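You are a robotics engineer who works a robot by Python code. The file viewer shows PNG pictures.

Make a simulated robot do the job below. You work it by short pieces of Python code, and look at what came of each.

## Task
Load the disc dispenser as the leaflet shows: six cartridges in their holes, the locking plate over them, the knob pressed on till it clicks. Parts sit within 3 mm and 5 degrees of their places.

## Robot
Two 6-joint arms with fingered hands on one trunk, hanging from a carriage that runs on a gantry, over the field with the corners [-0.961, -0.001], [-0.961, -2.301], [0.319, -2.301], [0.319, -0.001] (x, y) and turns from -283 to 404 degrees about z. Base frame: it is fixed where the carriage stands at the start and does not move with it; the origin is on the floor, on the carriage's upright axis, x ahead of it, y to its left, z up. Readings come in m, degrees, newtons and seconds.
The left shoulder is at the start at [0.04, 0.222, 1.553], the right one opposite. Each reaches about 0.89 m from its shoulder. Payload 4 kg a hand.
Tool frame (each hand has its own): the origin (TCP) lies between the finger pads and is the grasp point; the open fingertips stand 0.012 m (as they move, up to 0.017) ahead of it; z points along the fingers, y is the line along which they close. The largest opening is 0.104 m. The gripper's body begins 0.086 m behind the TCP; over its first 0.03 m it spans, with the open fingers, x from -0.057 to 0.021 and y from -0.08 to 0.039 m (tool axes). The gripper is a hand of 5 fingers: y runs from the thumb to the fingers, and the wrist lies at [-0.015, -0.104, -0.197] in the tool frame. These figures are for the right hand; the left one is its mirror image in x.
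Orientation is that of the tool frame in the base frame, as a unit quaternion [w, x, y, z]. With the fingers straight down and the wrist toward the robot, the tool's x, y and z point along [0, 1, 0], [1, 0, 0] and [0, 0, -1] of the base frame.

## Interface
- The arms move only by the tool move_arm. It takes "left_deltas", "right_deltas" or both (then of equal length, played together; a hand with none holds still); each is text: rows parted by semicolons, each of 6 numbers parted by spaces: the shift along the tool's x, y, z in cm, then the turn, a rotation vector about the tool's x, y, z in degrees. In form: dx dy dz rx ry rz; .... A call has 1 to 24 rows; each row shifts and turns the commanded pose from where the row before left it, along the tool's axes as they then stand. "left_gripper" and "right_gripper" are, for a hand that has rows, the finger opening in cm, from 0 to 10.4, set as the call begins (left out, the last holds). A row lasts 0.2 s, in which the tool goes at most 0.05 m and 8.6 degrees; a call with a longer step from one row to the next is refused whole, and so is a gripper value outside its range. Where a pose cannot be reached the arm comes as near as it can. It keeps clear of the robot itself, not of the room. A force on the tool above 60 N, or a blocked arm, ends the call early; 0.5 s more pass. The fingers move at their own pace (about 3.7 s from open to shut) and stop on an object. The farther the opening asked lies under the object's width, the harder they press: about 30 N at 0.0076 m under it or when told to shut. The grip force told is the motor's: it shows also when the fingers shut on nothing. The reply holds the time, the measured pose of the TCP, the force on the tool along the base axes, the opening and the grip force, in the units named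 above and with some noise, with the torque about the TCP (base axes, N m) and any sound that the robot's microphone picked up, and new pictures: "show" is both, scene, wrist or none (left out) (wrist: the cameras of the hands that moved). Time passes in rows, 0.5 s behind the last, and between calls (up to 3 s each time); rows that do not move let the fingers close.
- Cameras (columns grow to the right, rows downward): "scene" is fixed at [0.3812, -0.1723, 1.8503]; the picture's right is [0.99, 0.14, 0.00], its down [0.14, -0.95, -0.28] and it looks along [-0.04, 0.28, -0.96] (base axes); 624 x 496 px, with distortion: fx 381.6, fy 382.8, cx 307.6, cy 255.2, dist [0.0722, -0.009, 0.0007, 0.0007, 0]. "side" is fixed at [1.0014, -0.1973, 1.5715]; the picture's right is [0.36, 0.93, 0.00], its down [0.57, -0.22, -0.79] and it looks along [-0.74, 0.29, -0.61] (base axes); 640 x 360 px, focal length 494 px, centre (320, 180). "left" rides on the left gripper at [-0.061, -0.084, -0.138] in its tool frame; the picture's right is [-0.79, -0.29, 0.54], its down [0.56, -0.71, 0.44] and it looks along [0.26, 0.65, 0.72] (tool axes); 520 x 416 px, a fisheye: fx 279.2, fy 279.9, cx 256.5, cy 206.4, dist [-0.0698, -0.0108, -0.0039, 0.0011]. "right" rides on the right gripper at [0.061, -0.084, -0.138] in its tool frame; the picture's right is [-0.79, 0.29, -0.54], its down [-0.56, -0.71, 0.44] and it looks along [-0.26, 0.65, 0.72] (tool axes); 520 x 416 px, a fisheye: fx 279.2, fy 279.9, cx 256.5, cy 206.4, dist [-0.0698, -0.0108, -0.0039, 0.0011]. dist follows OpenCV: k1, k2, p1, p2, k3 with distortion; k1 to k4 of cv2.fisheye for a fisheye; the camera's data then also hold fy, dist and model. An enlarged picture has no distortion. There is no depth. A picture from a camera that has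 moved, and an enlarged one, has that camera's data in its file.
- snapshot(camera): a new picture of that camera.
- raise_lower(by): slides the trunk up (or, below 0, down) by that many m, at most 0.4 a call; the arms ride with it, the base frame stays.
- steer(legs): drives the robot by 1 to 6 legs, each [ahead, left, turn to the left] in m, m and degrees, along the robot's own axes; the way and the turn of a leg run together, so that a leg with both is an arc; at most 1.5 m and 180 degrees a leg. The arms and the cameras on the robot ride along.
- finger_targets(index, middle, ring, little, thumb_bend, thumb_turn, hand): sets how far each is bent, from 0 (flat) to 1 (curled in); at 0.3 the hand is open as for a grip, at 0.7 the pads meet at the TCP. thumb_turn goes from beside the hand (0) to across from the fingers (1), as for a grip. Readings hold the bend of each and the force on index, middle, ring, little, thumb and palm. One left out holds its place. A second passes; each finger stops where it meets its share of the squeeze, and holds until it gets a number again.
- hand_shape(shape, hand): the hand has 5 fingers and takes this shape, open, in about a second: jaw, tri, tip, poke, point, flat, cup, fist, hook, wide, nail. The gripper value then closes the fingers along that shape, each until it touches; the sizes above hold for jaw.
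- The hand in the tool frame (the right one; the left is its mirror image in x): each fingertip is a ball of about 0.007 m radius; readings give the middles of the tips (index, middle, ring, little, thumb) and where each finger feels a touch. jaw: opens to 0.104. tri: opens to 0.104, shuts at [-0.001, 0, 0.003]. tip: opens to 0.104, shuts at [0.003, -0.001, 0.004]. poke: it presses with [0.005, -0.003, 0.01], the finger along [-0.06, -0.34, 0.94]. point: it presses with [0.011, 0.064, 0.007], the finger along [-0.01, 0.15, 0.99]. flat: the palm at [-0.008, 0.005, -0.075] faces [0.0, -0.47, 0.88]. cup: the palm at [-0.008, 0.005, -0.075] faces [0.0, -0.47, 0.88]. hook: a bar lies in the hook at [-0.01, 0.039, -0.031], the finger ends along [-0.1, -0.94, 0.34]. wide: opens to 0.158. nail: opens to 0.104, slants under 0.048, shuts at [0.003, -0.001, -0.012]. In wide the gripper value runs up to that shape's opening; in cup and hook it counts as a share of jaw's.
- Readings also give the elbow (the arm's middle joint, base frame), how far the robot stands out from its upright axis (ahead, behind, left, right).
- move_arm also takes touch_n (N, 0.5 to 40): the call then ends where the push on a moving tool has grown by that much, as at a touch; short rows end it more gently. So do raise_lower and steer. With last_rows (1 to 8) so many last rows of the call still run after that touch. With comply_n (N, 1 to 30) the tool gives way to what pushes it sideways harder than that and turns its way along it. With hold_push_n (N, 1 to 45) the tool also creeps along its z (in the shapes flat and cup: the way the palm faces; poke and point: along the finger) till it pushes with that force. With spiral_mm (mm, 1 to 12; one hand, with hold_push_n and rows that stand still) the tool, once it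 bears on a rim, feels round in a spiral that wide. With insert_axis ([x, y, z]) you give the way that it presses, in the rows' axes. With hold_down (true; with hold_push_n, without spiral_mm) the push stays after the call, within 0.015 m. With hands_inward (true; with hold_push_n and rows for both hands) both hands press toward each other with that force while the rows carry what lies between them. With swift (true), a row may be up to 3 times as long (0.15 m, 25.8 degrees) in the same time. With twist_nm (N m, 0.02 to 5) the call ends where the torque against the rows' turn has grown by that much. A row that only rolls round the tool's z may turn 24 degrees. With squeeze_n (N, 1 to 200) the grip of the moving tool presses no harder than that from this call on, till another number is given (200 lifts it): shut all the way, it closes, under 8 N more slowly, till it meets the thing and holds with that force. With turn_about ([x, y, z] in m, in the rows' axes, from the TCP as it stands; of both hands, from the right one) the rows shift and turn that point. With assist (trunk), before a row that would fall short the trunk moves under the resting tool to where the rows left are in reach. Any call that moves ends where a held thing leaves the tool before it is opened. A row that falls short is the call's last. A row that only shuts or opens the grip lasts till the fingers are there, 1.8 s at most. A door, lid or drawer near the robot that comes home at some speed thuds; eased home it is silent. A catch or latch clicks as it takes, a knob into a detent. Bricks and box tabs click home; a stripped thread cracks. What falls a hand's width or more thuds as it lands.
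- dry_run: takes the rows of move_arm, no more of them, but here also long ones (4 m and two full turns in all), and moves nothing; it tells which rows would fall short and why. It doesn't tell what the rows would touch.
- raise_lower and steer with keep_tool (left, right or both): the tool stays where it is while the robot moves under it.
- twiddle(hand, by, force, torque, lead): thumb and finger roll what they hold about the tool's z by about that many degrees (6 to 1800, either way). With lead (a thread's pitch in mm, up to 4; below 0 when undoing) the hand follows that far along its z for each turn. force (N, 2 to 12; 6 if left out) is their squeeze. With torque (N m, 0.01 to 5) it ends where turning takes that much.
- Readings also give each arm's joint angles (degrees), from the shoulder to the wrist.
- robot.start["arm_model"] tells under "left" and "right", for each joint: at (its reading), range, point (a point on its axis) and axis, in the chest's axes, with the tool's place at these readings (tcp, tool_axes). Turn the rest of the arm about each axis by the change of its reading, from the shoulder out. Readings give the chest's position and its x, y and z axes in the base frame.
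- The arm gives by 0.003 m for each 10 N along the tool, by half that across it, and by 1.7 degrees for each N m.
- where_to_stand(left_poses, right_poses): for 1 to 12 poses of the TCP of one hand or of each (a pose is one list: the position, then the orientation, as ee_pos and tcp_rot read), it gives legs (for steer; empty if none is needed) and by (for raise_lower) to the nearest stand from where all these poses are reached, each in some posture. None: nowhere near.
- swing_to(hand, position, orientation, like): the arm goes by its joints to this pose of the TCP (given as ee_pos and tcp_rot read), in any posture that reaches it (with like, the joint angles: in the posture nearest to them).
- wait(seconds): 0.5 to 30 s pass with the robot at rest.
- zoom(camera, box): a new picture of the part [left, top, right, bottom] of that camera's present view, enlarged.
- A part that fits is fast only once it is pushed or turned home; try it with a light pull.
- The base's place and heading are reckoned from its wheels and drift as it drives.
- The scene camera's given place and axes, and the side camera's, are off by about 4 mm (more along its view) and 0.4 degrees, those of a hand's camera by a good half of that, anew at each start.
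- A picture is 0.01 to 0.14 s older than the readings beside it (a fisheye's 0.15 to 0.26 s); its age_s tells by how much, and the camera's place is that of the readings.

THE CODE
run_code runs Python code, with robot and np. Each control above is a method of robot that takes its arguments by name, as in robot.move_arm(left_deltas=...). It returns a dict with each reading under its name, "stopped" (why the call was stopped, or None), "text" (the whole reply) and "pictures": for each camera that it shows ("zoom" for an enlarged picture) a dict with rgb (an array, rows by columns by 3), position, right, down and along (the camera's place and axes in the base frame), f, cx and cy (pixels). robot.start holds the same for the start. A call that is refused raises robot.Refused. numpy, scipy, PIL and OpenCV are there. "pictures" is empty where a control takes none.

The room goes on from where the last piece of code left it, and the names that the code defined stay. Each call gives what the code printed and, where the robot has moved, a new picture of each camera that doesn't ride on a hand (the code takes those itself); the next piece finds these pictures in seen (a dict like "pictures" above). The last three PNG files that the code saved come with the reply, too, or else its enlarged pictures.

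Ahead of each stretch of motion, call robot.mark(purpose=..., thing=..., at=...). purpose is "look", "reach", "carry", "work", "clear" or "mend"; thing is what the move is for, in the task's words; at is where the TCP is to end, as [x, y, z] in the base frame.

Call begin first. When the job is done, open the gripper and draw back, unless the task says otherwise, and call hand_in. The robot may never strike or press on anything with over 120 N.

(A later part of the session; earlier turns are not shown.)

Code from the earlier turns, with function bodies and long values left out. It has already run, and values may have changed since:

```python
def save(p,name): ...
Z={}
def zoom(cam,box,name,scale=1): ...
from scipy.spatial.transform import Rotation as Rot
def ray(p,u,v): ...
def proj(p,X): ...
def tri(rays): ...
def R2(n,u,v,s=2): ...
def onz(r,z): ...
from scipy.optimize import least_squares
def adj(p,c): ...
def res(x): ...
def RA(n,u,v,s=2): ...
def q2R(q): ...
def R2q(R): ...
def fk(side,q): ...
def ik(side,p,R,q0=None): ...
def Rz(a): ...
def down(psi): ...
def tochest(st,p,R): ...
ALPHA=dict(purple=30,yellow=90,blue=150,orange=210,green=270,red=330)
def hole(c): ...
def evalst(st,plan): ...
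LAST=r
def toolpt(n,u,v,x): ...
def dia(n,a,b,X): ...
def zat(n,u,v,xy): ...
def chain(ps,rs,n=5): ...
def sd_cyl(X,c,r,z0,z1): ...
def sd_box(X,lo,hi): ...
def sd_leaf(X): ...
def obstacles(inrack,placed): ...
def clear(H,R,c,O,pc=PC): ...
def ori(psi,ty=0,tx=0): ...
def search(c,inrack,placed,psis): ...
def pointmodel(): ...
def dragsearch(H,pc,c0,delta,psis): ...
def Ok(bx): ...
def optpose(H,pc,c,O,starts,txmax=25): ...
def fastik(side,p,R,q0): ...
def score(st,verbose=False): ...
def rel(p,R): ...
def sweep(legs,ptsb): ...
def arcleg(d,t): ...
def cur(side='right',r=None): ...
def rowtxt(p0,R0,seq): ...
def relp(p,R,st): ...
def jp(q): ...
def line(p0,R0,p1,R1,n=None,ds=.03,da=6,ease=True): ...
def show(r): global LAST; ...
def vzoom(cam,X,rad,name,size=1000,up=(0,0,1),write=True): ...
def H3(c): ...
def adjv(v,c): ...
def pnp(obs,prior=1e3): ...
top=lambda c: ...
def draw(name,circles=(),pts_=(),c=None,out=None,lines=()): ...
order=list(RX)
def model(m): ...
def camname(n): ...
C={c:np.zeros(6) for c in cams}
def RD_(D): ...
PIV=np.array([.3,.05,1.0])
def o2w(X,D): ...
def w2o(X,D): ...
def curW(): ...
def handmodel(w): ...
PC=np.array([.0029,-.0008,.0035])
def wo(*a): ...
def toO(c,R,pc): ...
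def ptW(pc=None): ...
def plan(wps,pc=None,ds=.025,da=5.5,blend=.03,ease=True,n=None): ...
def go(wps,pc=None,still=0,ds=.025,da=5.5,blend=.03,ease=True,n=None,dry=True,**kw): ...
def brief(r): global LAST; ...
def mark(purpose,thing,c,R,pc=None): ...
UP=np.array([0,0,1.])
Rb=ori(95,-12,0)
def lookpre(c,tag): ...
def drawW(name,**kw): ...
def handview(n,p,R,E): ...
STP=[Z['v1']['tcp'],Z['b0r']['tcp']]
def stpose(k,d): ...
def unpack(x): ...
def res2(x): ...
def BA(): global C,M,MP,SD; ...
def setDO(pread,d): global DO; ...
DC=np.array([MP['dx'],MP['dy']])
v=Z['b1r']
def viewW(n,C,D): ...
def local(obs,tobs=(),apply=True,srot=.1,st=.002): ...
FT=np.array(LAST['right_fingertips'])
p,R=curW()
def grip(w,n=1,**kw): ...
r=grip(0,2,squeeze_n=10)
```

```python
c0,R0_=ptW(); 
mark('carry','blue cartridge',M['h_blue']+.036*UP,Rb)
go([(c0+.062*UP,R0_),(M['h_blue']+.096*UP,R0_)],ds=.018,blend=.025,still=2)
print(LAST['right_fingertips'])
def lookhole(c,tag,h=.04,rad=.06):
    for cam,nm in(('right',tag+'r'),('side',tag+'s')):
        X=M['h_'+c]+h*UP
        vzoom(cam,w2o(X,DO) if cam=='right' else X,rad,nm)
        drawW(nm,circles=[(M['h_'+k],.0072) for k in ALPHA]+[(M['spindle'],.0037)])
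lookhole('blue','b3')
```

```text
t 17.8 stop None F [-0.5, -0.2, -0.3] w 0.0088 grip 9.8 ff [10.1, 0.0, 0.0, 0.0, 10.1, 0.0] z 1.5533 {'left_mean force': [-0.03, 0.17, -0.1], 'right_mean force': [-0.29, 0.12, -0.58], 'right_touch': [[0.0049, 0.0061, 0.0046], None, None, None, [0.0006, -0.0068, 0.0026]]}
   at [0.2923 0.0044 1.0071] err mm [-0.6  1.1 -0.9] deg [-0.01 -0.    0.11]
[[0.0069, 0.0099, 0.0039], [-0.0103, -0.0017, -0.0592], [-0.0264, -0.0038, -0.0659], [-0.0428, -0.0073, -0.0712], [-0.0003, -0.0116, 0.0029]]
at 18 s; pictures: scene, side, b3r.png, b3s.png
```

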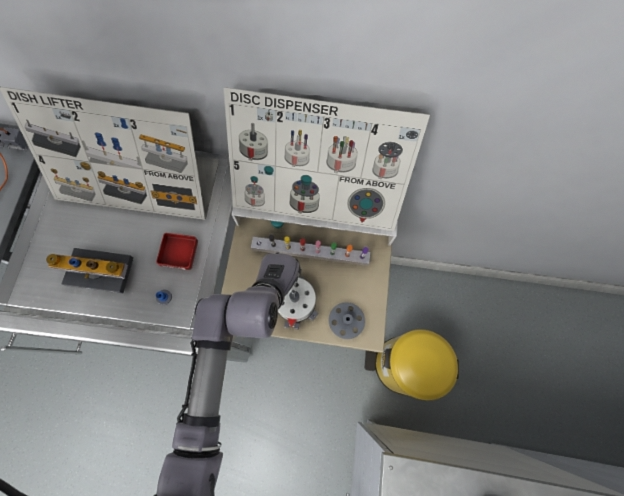

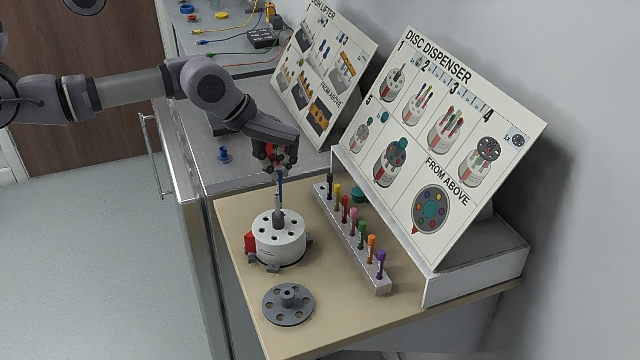

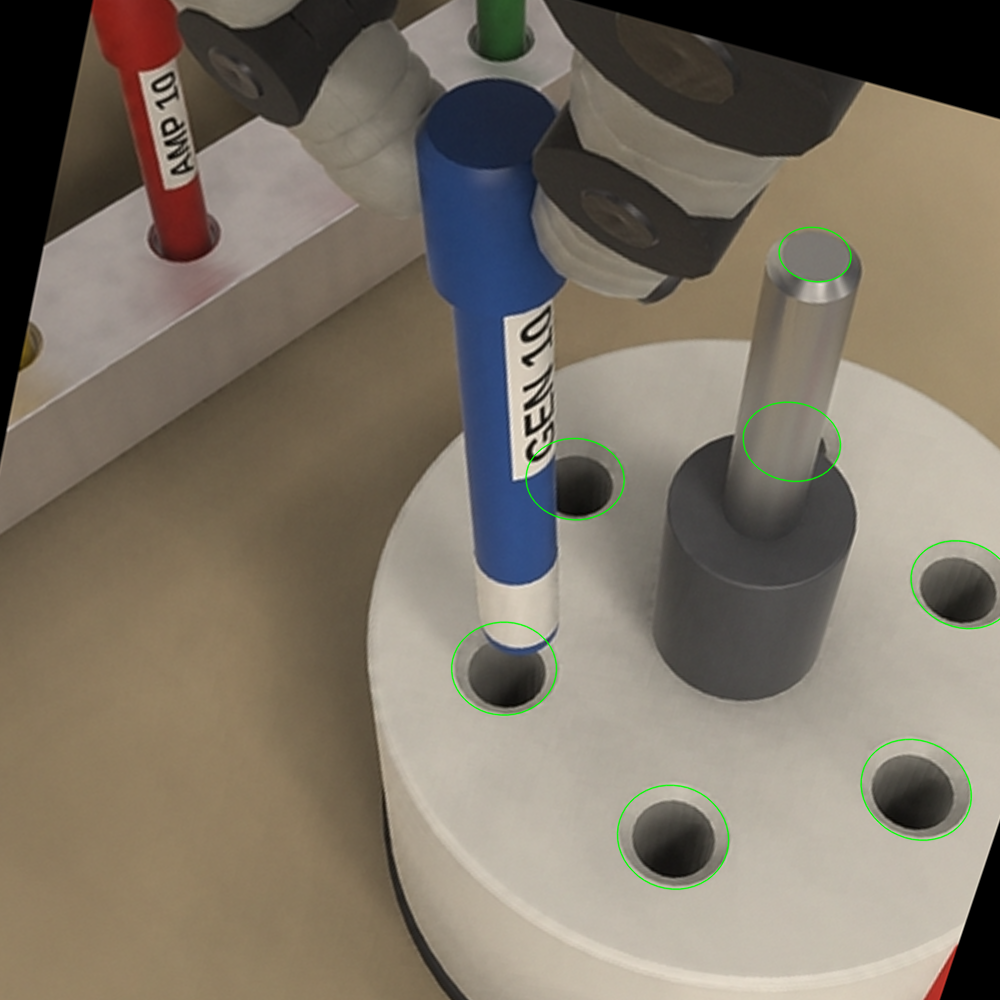

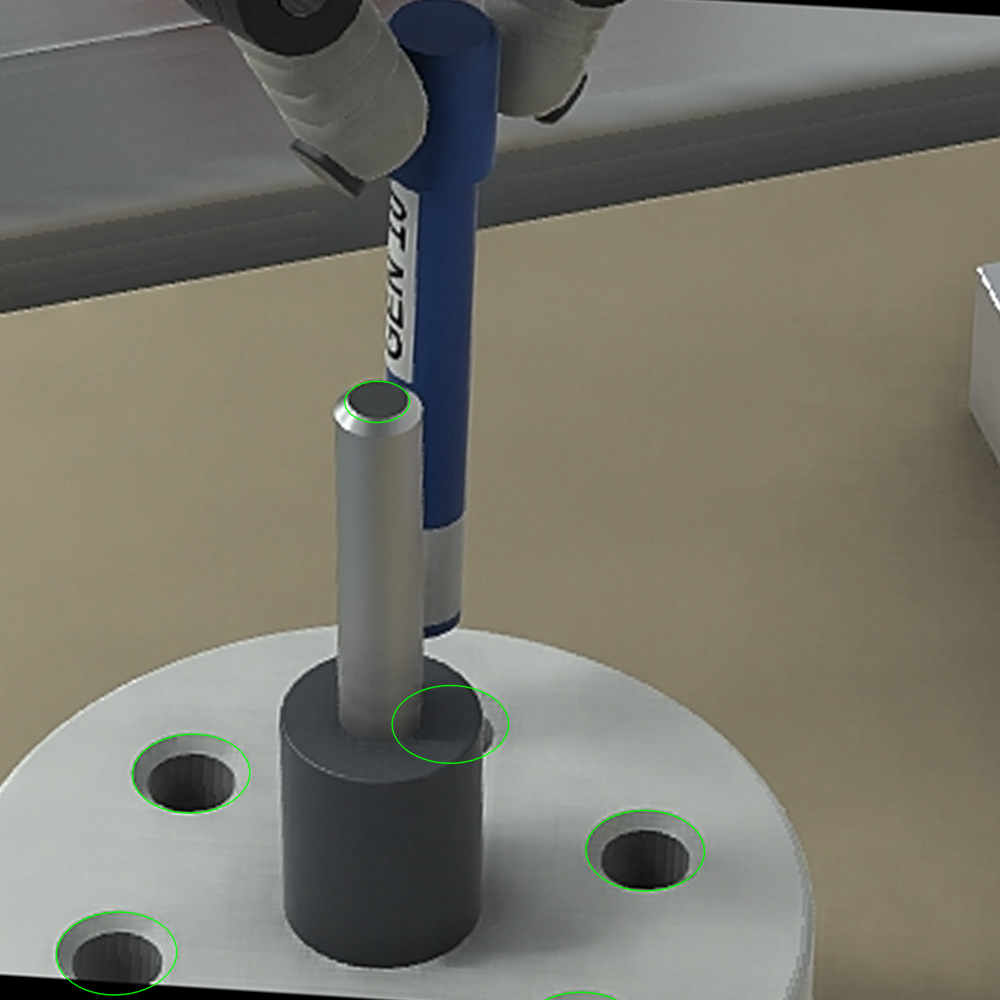

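```python
def RW(n,u,v): return ray(viewW(n,C,DO),u,v)
def axis2(tag,tr,br,ts,bs):
    T,e1=tri([RW(tag+'r',*tr),RW(tag+'s',*ts)]); B,e2=tri([RW(tag+'r',*br),RW(tag+'s',*bs)])
    a=(T-B); L=np.linalg.norm(a); a/=L; p,R=curW()
    print('top',T,e1,'bot',B,e2,'len',L,'tilt deg',np.degrees(a[:2]),'top in tool',R.T@(T-p))
    return T,B
T,B=axis2('b3',(492,123),(519,621),(443,28),(419,611)); print((B-M['h_blue'])*1000)
for n in('b3r','b3s'):
    a=(T-B)/np.linalg.norm(T-B); drawW(n,circles=[(T,.006),(B,.0046),(B+a*.001,.0052),(B+a*.016,.0052),(T-a*.019,.007)])
```

```text
top [0.2911 0.0028 1.0176] [0.5, 0.5] bot [ 0.2922 -0.0005  0.9308] [0.0, 0.0] len 0.08690943645137475 tilt deg [-0.7698  2.1753] top in tool [ 0.0021 -0.0022 -0.0071]
[-0.7197 -3.7281 18.8285]
at 18 s; pictures: b3r.png, b3s.png
```

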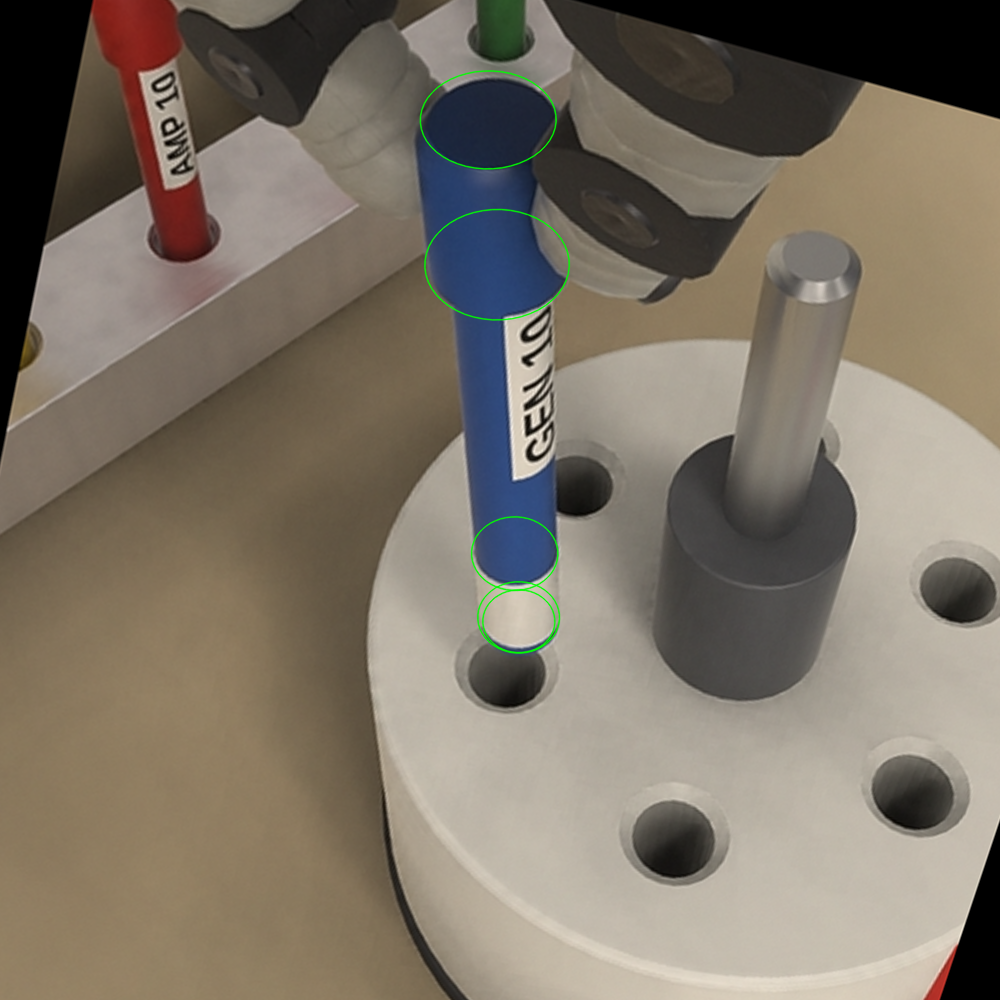

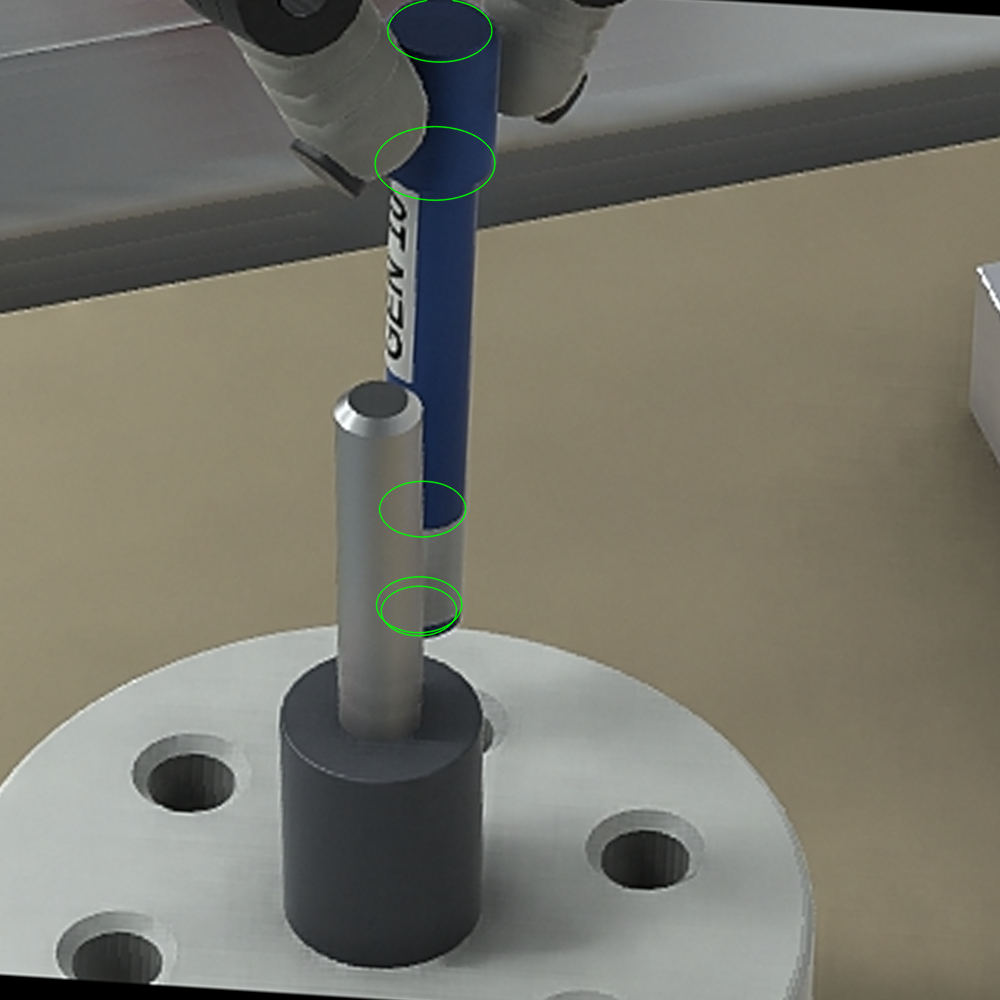

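```python
def held(T,B):
    """tip of the held part in the tool frame, and the hand orientation that makes it upright"""
    p,R=curW(); a=(T-B)/np.linalg.norm(T-B); w=np.cross(a,UP); Q=Rot.from_rotvec(w).as_matrix()
    return R.T@(B-p),R.T@(T-p),Q@R
tipT,topT,Rv=held(T,B+[0,.0002,0])
go([(M['h_blue']+.010*UP,Rv),(M['h_blue']+.002*UP,Rv)],pc=tipT,ds=.006,da=1.5,still=2)
def lookmouth(c,tag):
    p,R=curW(); T=p+R@topT; B=p+R@tipT; a=(T-B)/np.linalg.norm(T-B)
    for cam,nm in(('right',tag+'r'),('side',tag+'s')):
        X=M['h_'+c]+.04*UP
        vzoom(cam,w2o(X,DO) if cam=='right' else X,.05,nm)
        drawW(nm,circles=[(M['h_'+c],.0072),(M['spindle'],.0037),(T,.0057),(B+a*.0172,.0052),(B+a*.001,.0052)])
lookmouth('blue','b4')
```

```text
t 19.0 stop None F [0.1, 0.2, -0.2] w 0.009 grip 10.0 ff [10.2, 0.0, 0.0, 0.2, 10.2, 0.0] z 1.5533 {'left_mean force': [-0.13, -0.23, 0.01], 'right_mean force': [0.22, -0.02, -0.07], 'right_touch': [[0.0051, 0.0058, 0.0046], None, None, None, [0.0013, -0.007, 0.0026]]}
   at [0.2935 0.0012 0.9141] err mm [ 0.5 -2.1  0.2] deg [-0.2  -0.46 -0.16]
at 19 s; pictures: scene, side, b4r.png, b4s.png
```

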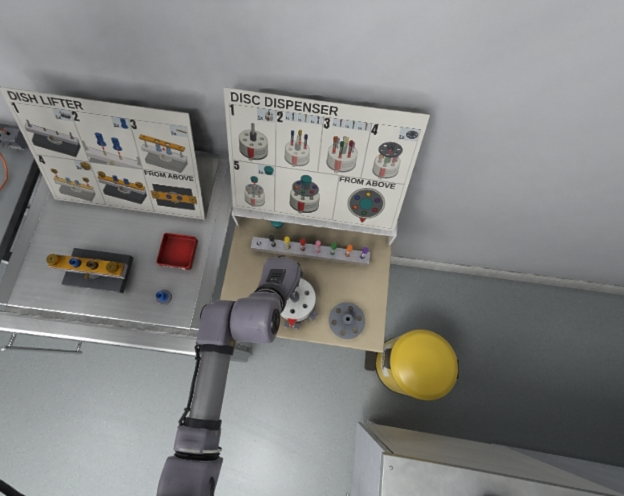

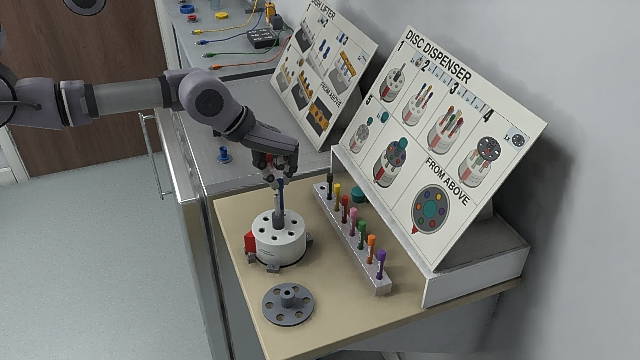

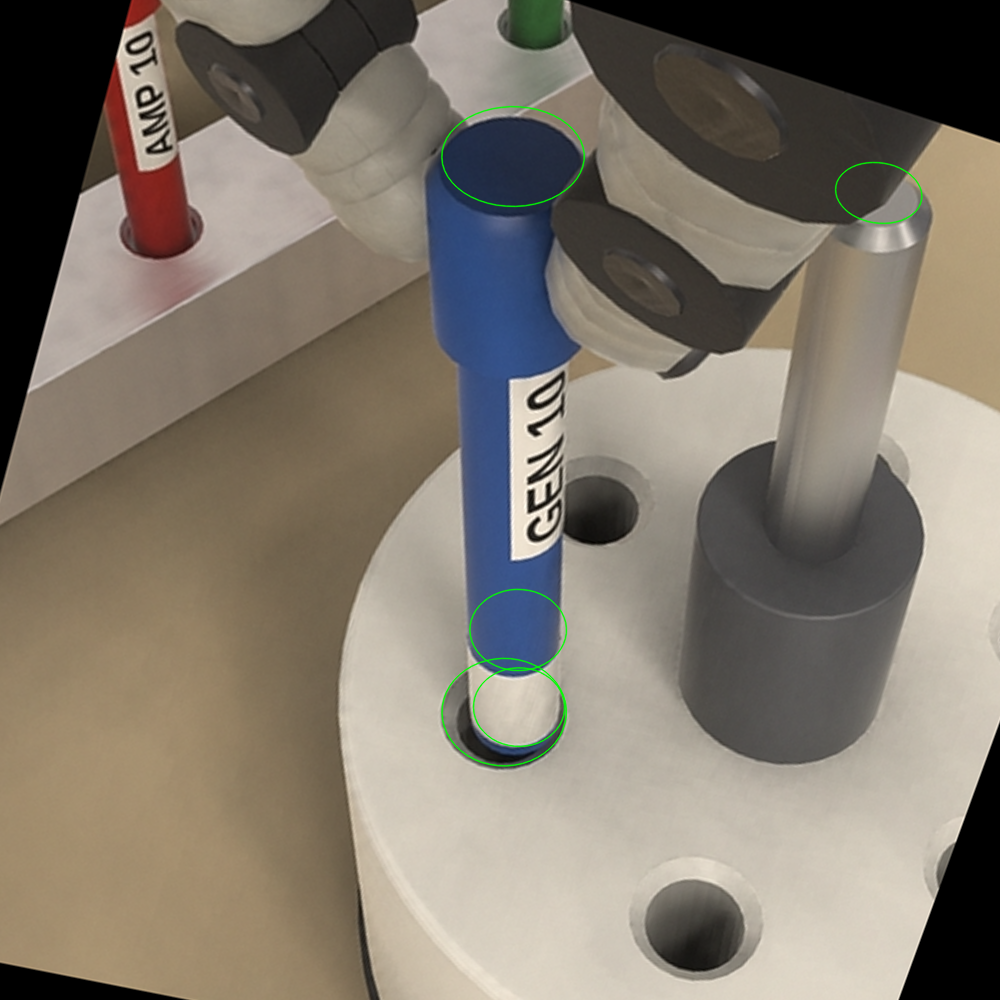

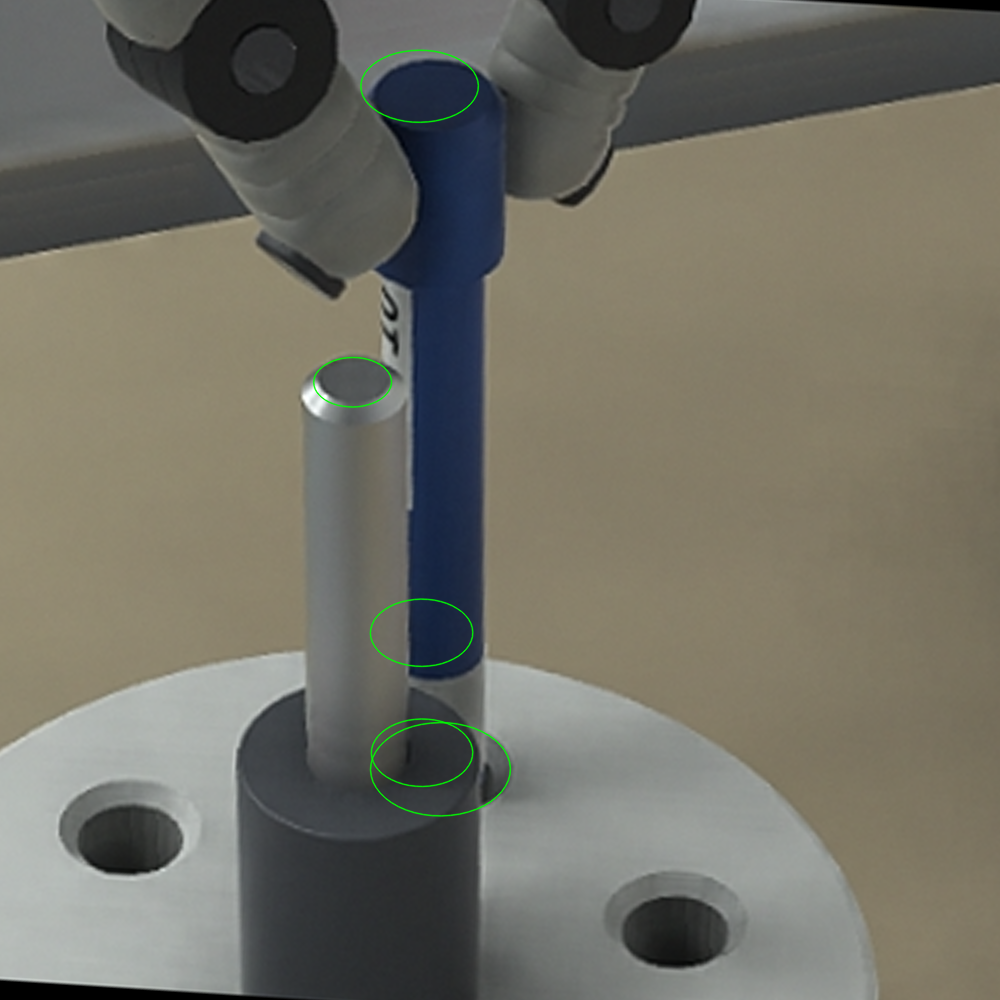

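```python
def rel_rows(steps,still=0,**kw):
    """steps: world shifts in m, one per row"""
    R=curW()[1]; txt='; '.join(' '.join('%.4f'%v for v in np.r_[R.T@np.array(s)*100,0,0,0]) for s in steps)+'; 0 0 0 0 0 0'*still
    r=robot.move_arm(right_deltas=txt,**kw); brief(r); return r
z0=ptW(tipT)[0]
r=rel_rows([[-.0008,.001,-.001],[0,0,-.002],[0,0,-.003]]+[[0,0,-.005]]*6+[[0,0,-.003]]+[[0,0,-.0015]]*11,touch_n=3)
print((ptW(tipT)[0]-M['h_blue'])*1000,(ptW(topT)[0]-M['h_blue'])*1000, r['right_fingertips'])
lookmouth('blue','b5')
```

```text
t 22.9 stop stopped in row 17 (right hand): the force on the tool changed by as much as was asked; the commanded pose now lies on the row's line, as far along as the tool got F [-0.5, 0.2, 1.7] w 0.0095 grip 10.1 ff [9.7, 0.1, 0.1, 0.1, 9.8, 0.0] z 1.5533 {'right_touch': [[0.0049, 0.0059, 0.0034], None, None, None, [0.0006, -0.0071, 0.0031]], 'stopped in row 17 (right hand)': "the force on the tool changed by as much as was asked; the commanded pose now lies on the row's line, as far along as the tool got"}
[  0.9894  -1.4225 -42.3032] [ 0.2957 -1.1211 44.5956] [[0.0069, 0.0099, 0.0039], [-0.0103, -0.0017, -0.0592], [-0.0264, -0.0038, -0.0659], [-0.0428, -0.0073, -0.0712], [0.0011, -0.0126, 0.0029]]
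at 23 s; pictures: scene, side, b5r.png, b5s.png
```

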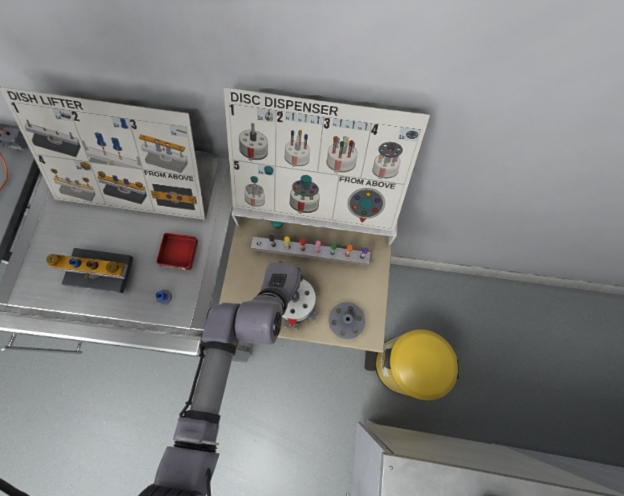

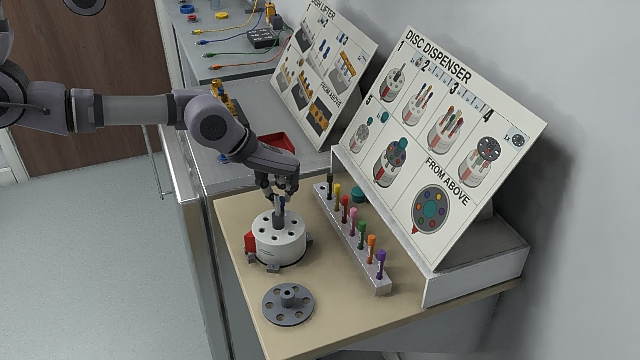

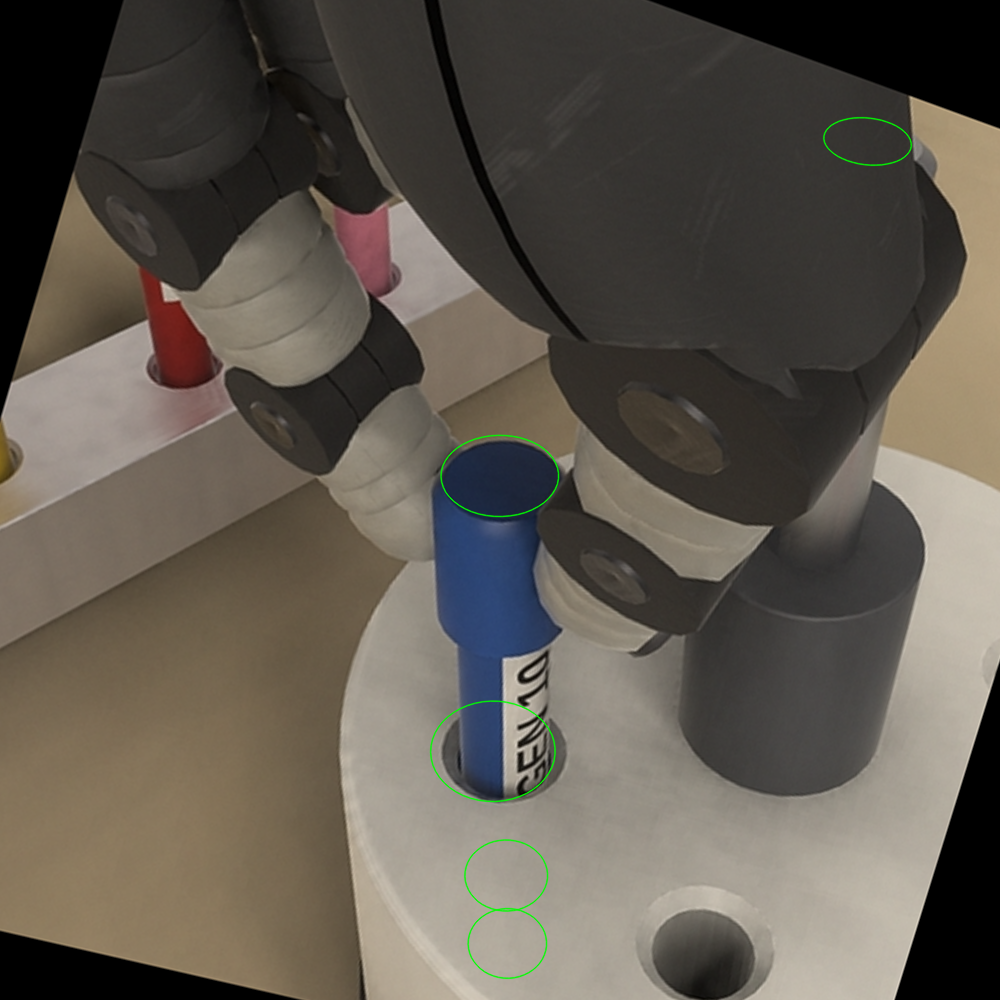

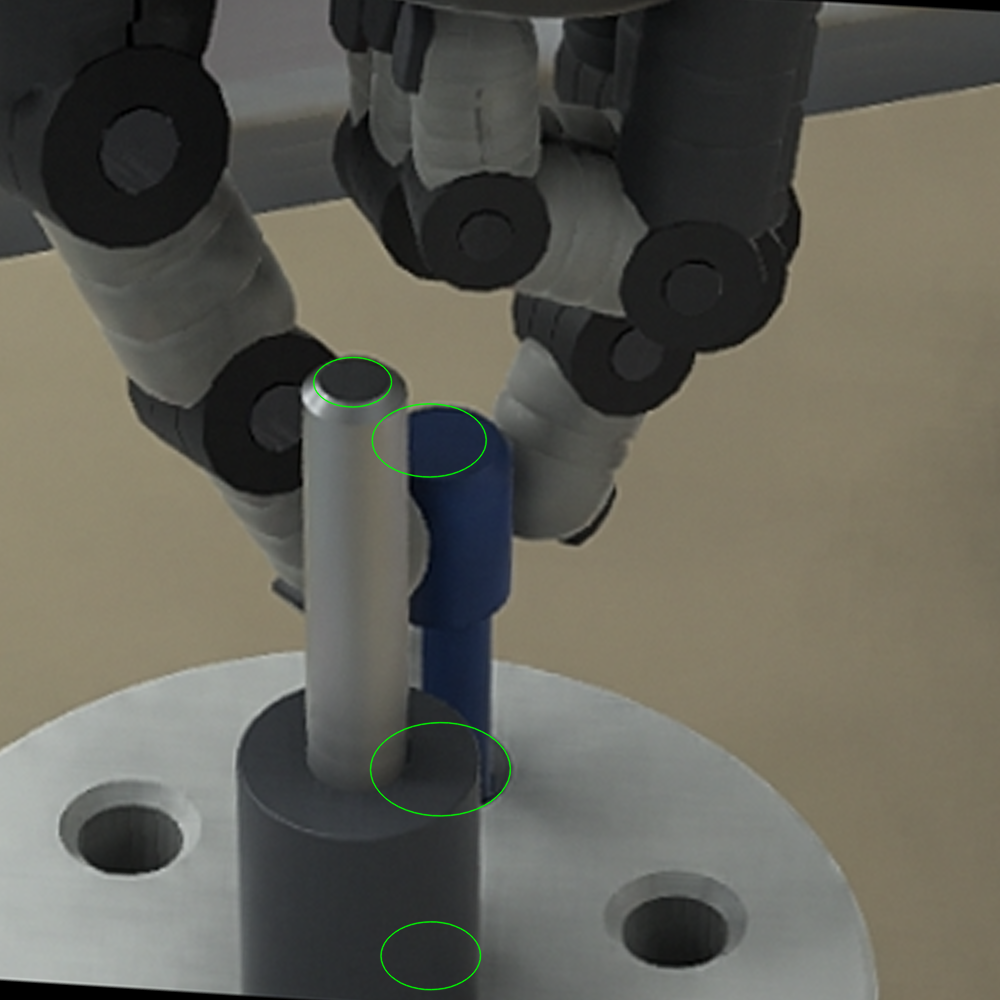

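```python
CT=.9566
INRACK=[c for c in order if c!='blue']; PLACED=['blue']
def obstacles(inrack,placed):
    O={'table':lambda X:sd_box(X,[.12,-.106,0],[.56,.4,.851]),'rack':lambda X:sd_box(X,[.182,.111,.85],[.502,.1425,.876]),
       'shelf':lambda X:sd_box(X,[.126,.1779,.923],[.557,.4,.929]),'wallL':lambda X:sd_box(X,[.126,.1779,.85],[.133,.4,.93]),'leaf':lambda X:sd_leaf(X+[0,.0007,.002]),
       'body':lambda X:sd_cyl(X,DC,.052,.85,.912),'collar':lambda X:sd_cyl(X,DC,.012,.85,.9405),'spindle':lambda X:sd_cyl(X,DC,.005,.85,.990)}
    for c in inrack: O['r_'+c]=lambda X,c=c:sd_cyl(X,M[c],.007,.85,.9425)
    for c in placed: O['p_'+c]=lambda X,c=c:sd_cyl(X,hole(c),.007,.85,CT)
    return O
def check(wps,w,skip=(),pc=None,H=None,O=None,**kw):
    pc=PC if pc is None else pc
    O=O or obstacles([c for c in INRACK if c not in skip],[c for c in PLACED if c not in skip]); H=H or handmodel(w)
    ds=[clear(H,R,c,O,pc) for c,R in plan(wps,pc,n=60,**kw)]
    i=int(np.argmin([d[0] for d in ds])); print('min clearance %.1f mm at %d/60'%(ds[i][0]*1000,i),ds[i][1:], 'end',round(ds[-1][0]*1000,1)); return ds[i][0]
grip(2.3,1)
Ry=ori(138,0,0); c0,R0_=ptW()
wps=[(c0+.05*UP,R0_),(c0+[-.005,.04,.055],R0_),(M['yellow']+.045*UP,Ry),(M['yellow']-.008*UP,Ry)]
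if check(wps,.023,skip=['blue','yellow'],blend=.022)>.003:
    mark('reach','yellow cartridge',*wps[-1])
    go(wps,blend=.022,ds=.02,still=2)
    lookpre('yellow','y0')
```

```text
t 24.4 stop None F [0.2, -0.1, -0.3] w 0.0238 grip 0.2 ff [0.0, 0.0, 0.1, 0.0, 0.0, 0.0] z 1.5533 {'left_mean force': [0.03, 0.0, 0.03], 'right_mean force': [-0.04, 0.12, 0.42]}
   tips [0.0074, 0.0188, 0.0043] [0.0, -0.0196, 0.0034]
min clearance 4.7 mm at 0/60 ('spindle', 'ring') end 8.3
t 28.2 stop None F [-0.1, -0.4, 0.4] w 0.0239 grip 0.1 ff [0.0, 0.1, 0.1, 0.0, 0.0, 0.0] z 1.5533 {'left_mean force': [0.02, -0.11, 0.12], 'right_mean force': [-0.2, -0.01, 0.14]}
   at [0.28   0.1266 0.935 ] err mm [-1.5 -0.1  0.6] deg [0.25 0.34 0.17]
at 28 s; pictures: scene, side, y0r.png, y0s.png
```

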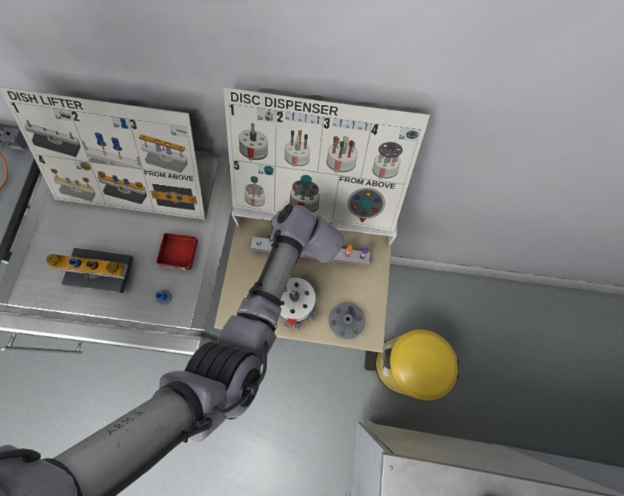

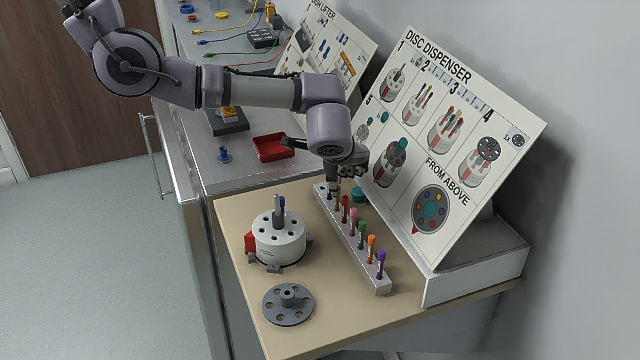

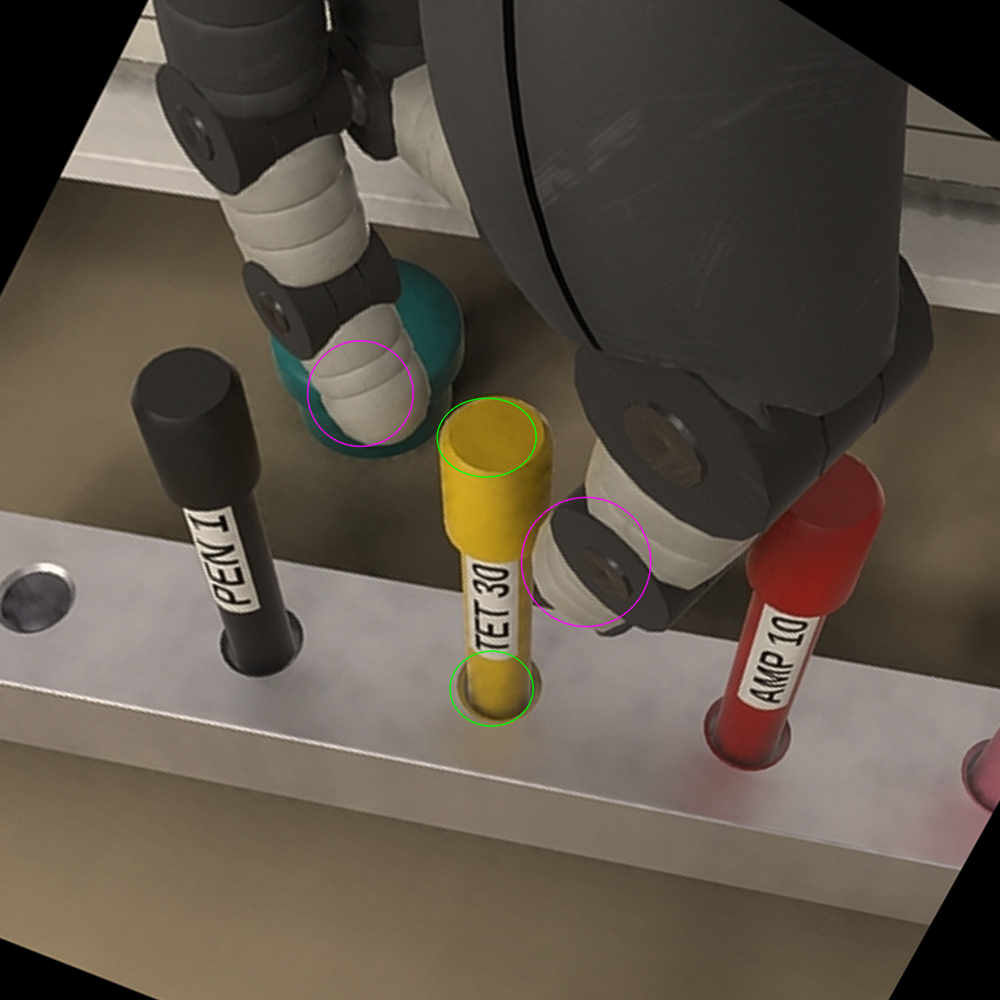

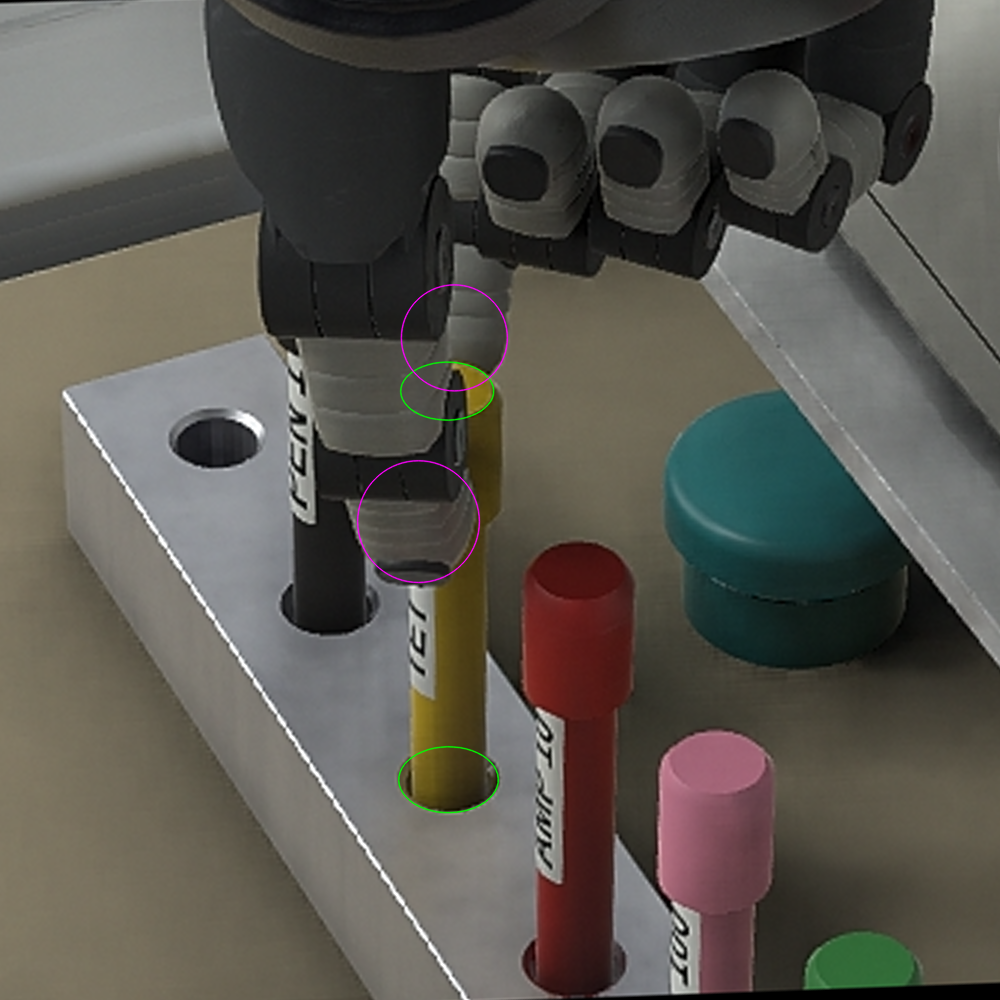

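```python
FT=np.array(LAST['right_fingertips'])
local([('y0r',495,435,'yellow'),('y0r',499,686,'yellow_h'),('y0r',184,383,'black'),('y0r',261,640,'black_h'),('y0r',748,733,'red_h'),('y0r',36,597,'blue_h')],[('y0s',451,330,FT[0]),('y0s',413,520,FT[4])],srot=.15)
p,R=curW(); print('cap axis in tool',R.T@(M['yellow']-.008*UP-p),'pinch mid',(FT[0]+FT[4])/2, (ptW()[0]-M['yellow'])*1000)
```

```text
local shift mm [-1.0508 -0.6403  0.1317] deg [-0.0729  0.0387  0.1778] res [ 0.8 -0.1  0.1 -0.2 -0.6 -0.   0.6  0.7 -0.6 -0.4 -0.9  0.8 -1.2  1.  -0.5 -0.6]
offset now [-4.2142 -1.5569 -1.4545] [0.0184 0.1775 0.4443]
cap axis in tool [ 0.0006 -0.0022  0.0042] pinch mid [ 0.0037 -0.0004  0.0039] [-2.5918 -0.7616 -7.3127]
at 28 s; pictures: none, as the robot has not moved
```

```python
PC=np.array([.0034,-.0008,.0035])
go([(M['yellow']-.008*UP,ptW()[1])],n=1,still=1,right_gripper=2.0)
e=ptW()[0]-M['yellow']; print(ptW()[1].T@e)
if np.linalg.norm(e[:2])<.0013: grip(0,2,squeeze_n=10)
lookpre('yellow','y1')
```

```text
t 29.1 stop None F [-0.1, 0.0, 0.2] w 0.0201 grip 0.2 ff [0.1, 0.0, 0.1, 0.0, 0.0, 0.0] z 1.5533 {}
   at [0.2822 0.1276 0.9347] err mm [0.7 0.9 0.3] deg [ 0.15 -0.06 -0.  ]
[-0.0011  0.      0.0077]
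t 30.6 stop None F [-0.9, 0.4, 0.8] w 0.0087 grip 8.6 ff [7.2, 0.0, 0.0, 0.0, 6.8, 0.0] z 1.5533 {'left_mean force': [0.16, -0.03, 0.01], 'right_mean force': [-0.01, -0.14, -0.04], 'right_touch': [[0.0056, 0.0045, 0.0039], None, None, None, [0.0016, -0.0068, 0.0028]]}
   tips [0.006, 0.0102, 0.0038] [-0.0022, -0.0111, 0.0031]
at 31 s; pictures: scene, side, y1r.png, y1s.png
```

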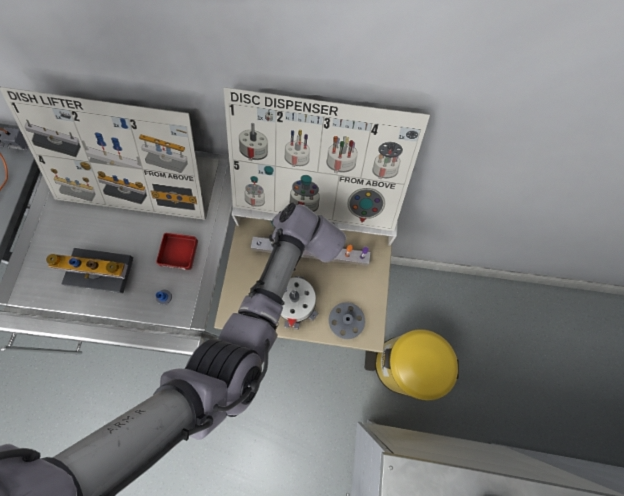

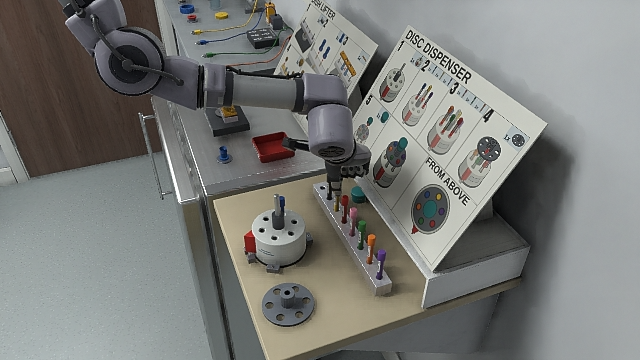

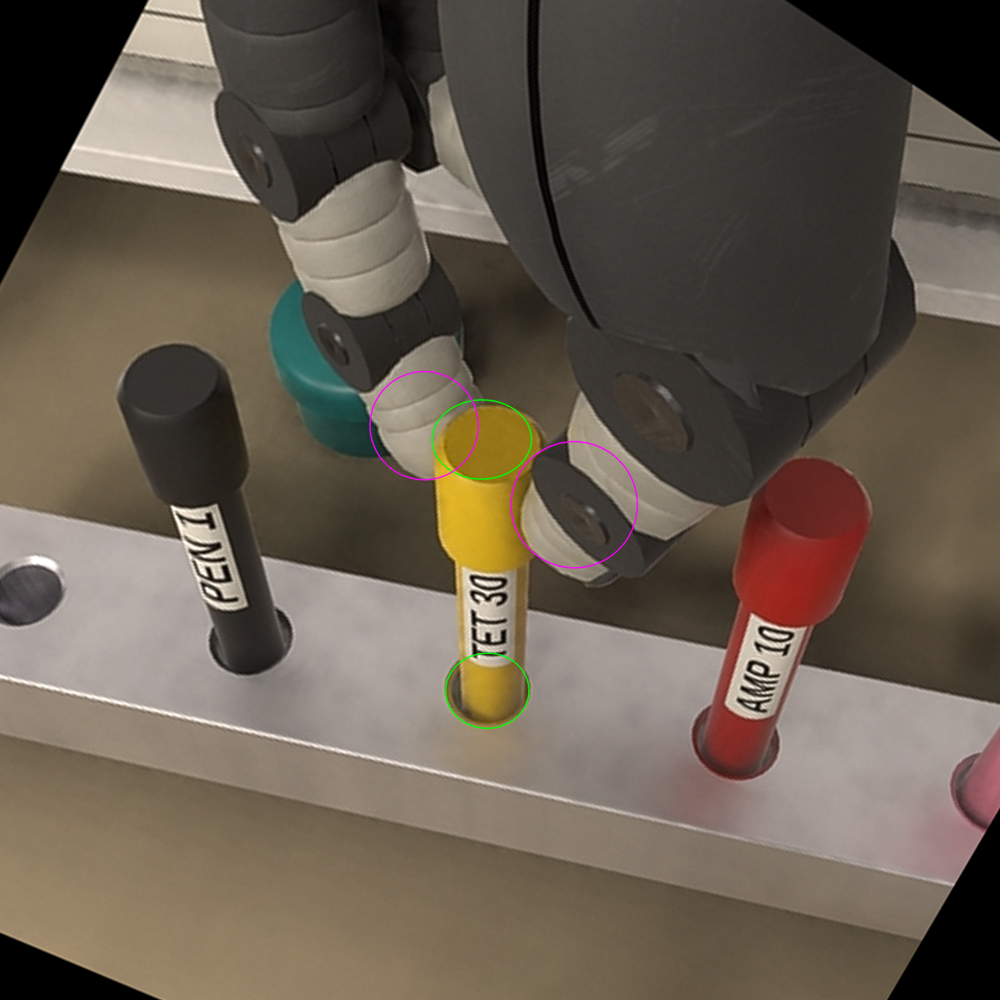

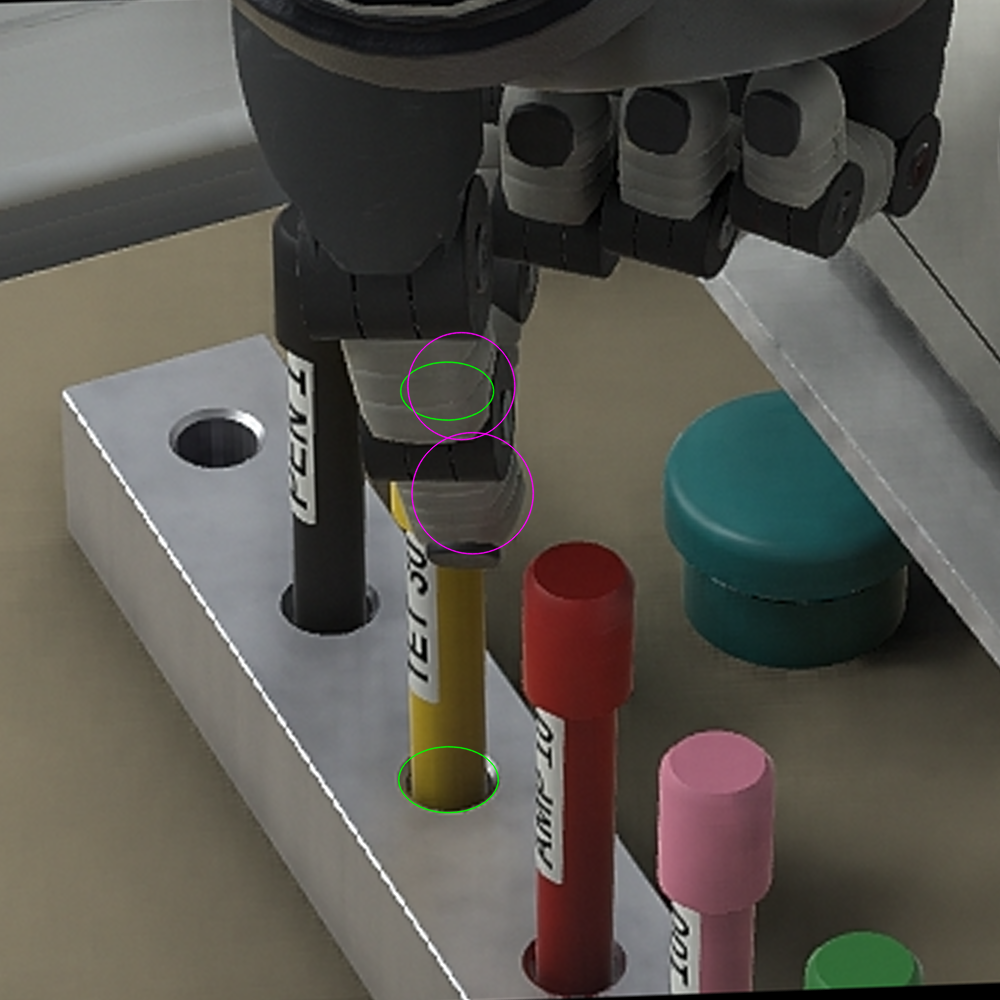

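```python
def carry(c,via=(),h=.092):
    c0,R0_=ptW(); INRACK.remove(c) if c in INRACK else None
    wps=[(c0+.062*UP,R0_)]+[(np.array(v),R0_) for v in via]+[(M['h_'+c]+h*UP,R0_)]
    S,lab=handmodel(.012); ex=np.array([np.r_[PC+R0_.T@(-UP*z),.006] for z in np.linspace(0,.074,12)])
    if check(wps,.012,H=(np.r_[S,ex],lab+['cart']*12),blend=.025)<.004: raise RuntimeError('tight')
    mark('carry',c+' cartridge',M['h_'+c]+.036*UP,R0_)
    go(wps,ds=.018,blend=.025,still=2); print(LAST['right_fingertips'][0],LAST['right_fingertips'][4])
def lookhole(c,tag,h=.05,rad=.058):
    for cam,nm in(('right',tag+'r'),('side',tag+'s')):
        X=M['h_'+c]+h*UP
        vzoom(cam,w2o(X,DO) if cam=='right' else X,rad,nm)
        drawW(nm,circles=[(M['h_'+k],.0072) for k in ALPHA if k not in PLACED]+[(M['spindle'],.0037)])
carry('yellow'); lookhole('yellow','y2')
```

```text
min clearance -18.6 mm at 1/60 ('rack', 'cart') end 11.9
Traceback (most recent call last):
  File "code50", line 14, in <module>
    carry('yellow'); lookhole('yellow','y2')
    ~~~~~^^^^^^^^^^
  File "code50", line 6, in carry
    if check(wps,.012,H=(np.r_[S,ex],lab+['cart']*12),blend=.025)<.004: raise RuntimeError('tight')
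                                                                        ^^^^^^^^^^^^^^^^^^^^^^^^^^^
RuntimeError: tight
at 31 s; pictures: none, as the robot has not moved
```

```python
def carry(c,via=(),h=.092,lift=.062):
    c0,R0_=ptW(); INRACK.remove(c) if c in INRACK else None
    wps=[(c0+lift*UP,R0_)]+[(np.array(v),R0_) for v in via]+[(M['h_'+c]+h*UP,R0_)]
    S,lab=handmodel(.012); ex=np.array([np.r_[PC+R0_.T@(-UP*z),.006] for z in np.linspace(0,.074,12)])
    O=obstacles(INRACK,PLACED); O.pop('rack'); O.pop('table')
    if check(wps,.012,H=(np.r_[S,ex],lab+['cart']*12),O=O,blend=.025)<.004: raise RuntimeError('tight')
    mark('carry',c+' cartridge',M['h_'+c]+.036*UP,R0_)
    go(wps,ds=.018,blend=.025,still=2); print(LAST['right_fingertips'][0],LAST['right_fingertips'][4])
carry('yellow'); lookhole('yellow','y2')
```

```text
min clearance 8.7 mm at 0/60 ('r_red', 'thumb') end 11.9
t 33.2 stop None F [0.3, -1.1, 0.0] w 0.008 grip 9.9 ff [9.4, 0.0, 0.1, 0.0, 9.2, 0.0] z 1.5533 {'left_mean force': [-0.12, -0.19, 0.01], 'right_mean force': [-0.35, 0.04, -0.23], 'right_touch': [[0.0059, 0.0058, 0.0038], None, None, None, [0.0026, -0.007, 0.0027]]}
   at [0.3207 0.0205 1.0034] err mm [-0.8  0.7 -0.6] deg [0. 0. 0.]
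[0.006, 0.0102, 0.0038] [0.0001, -0.0117, 0.0014]
at 33 s; pictures: scene, side, y2r.png, y2s.png
```

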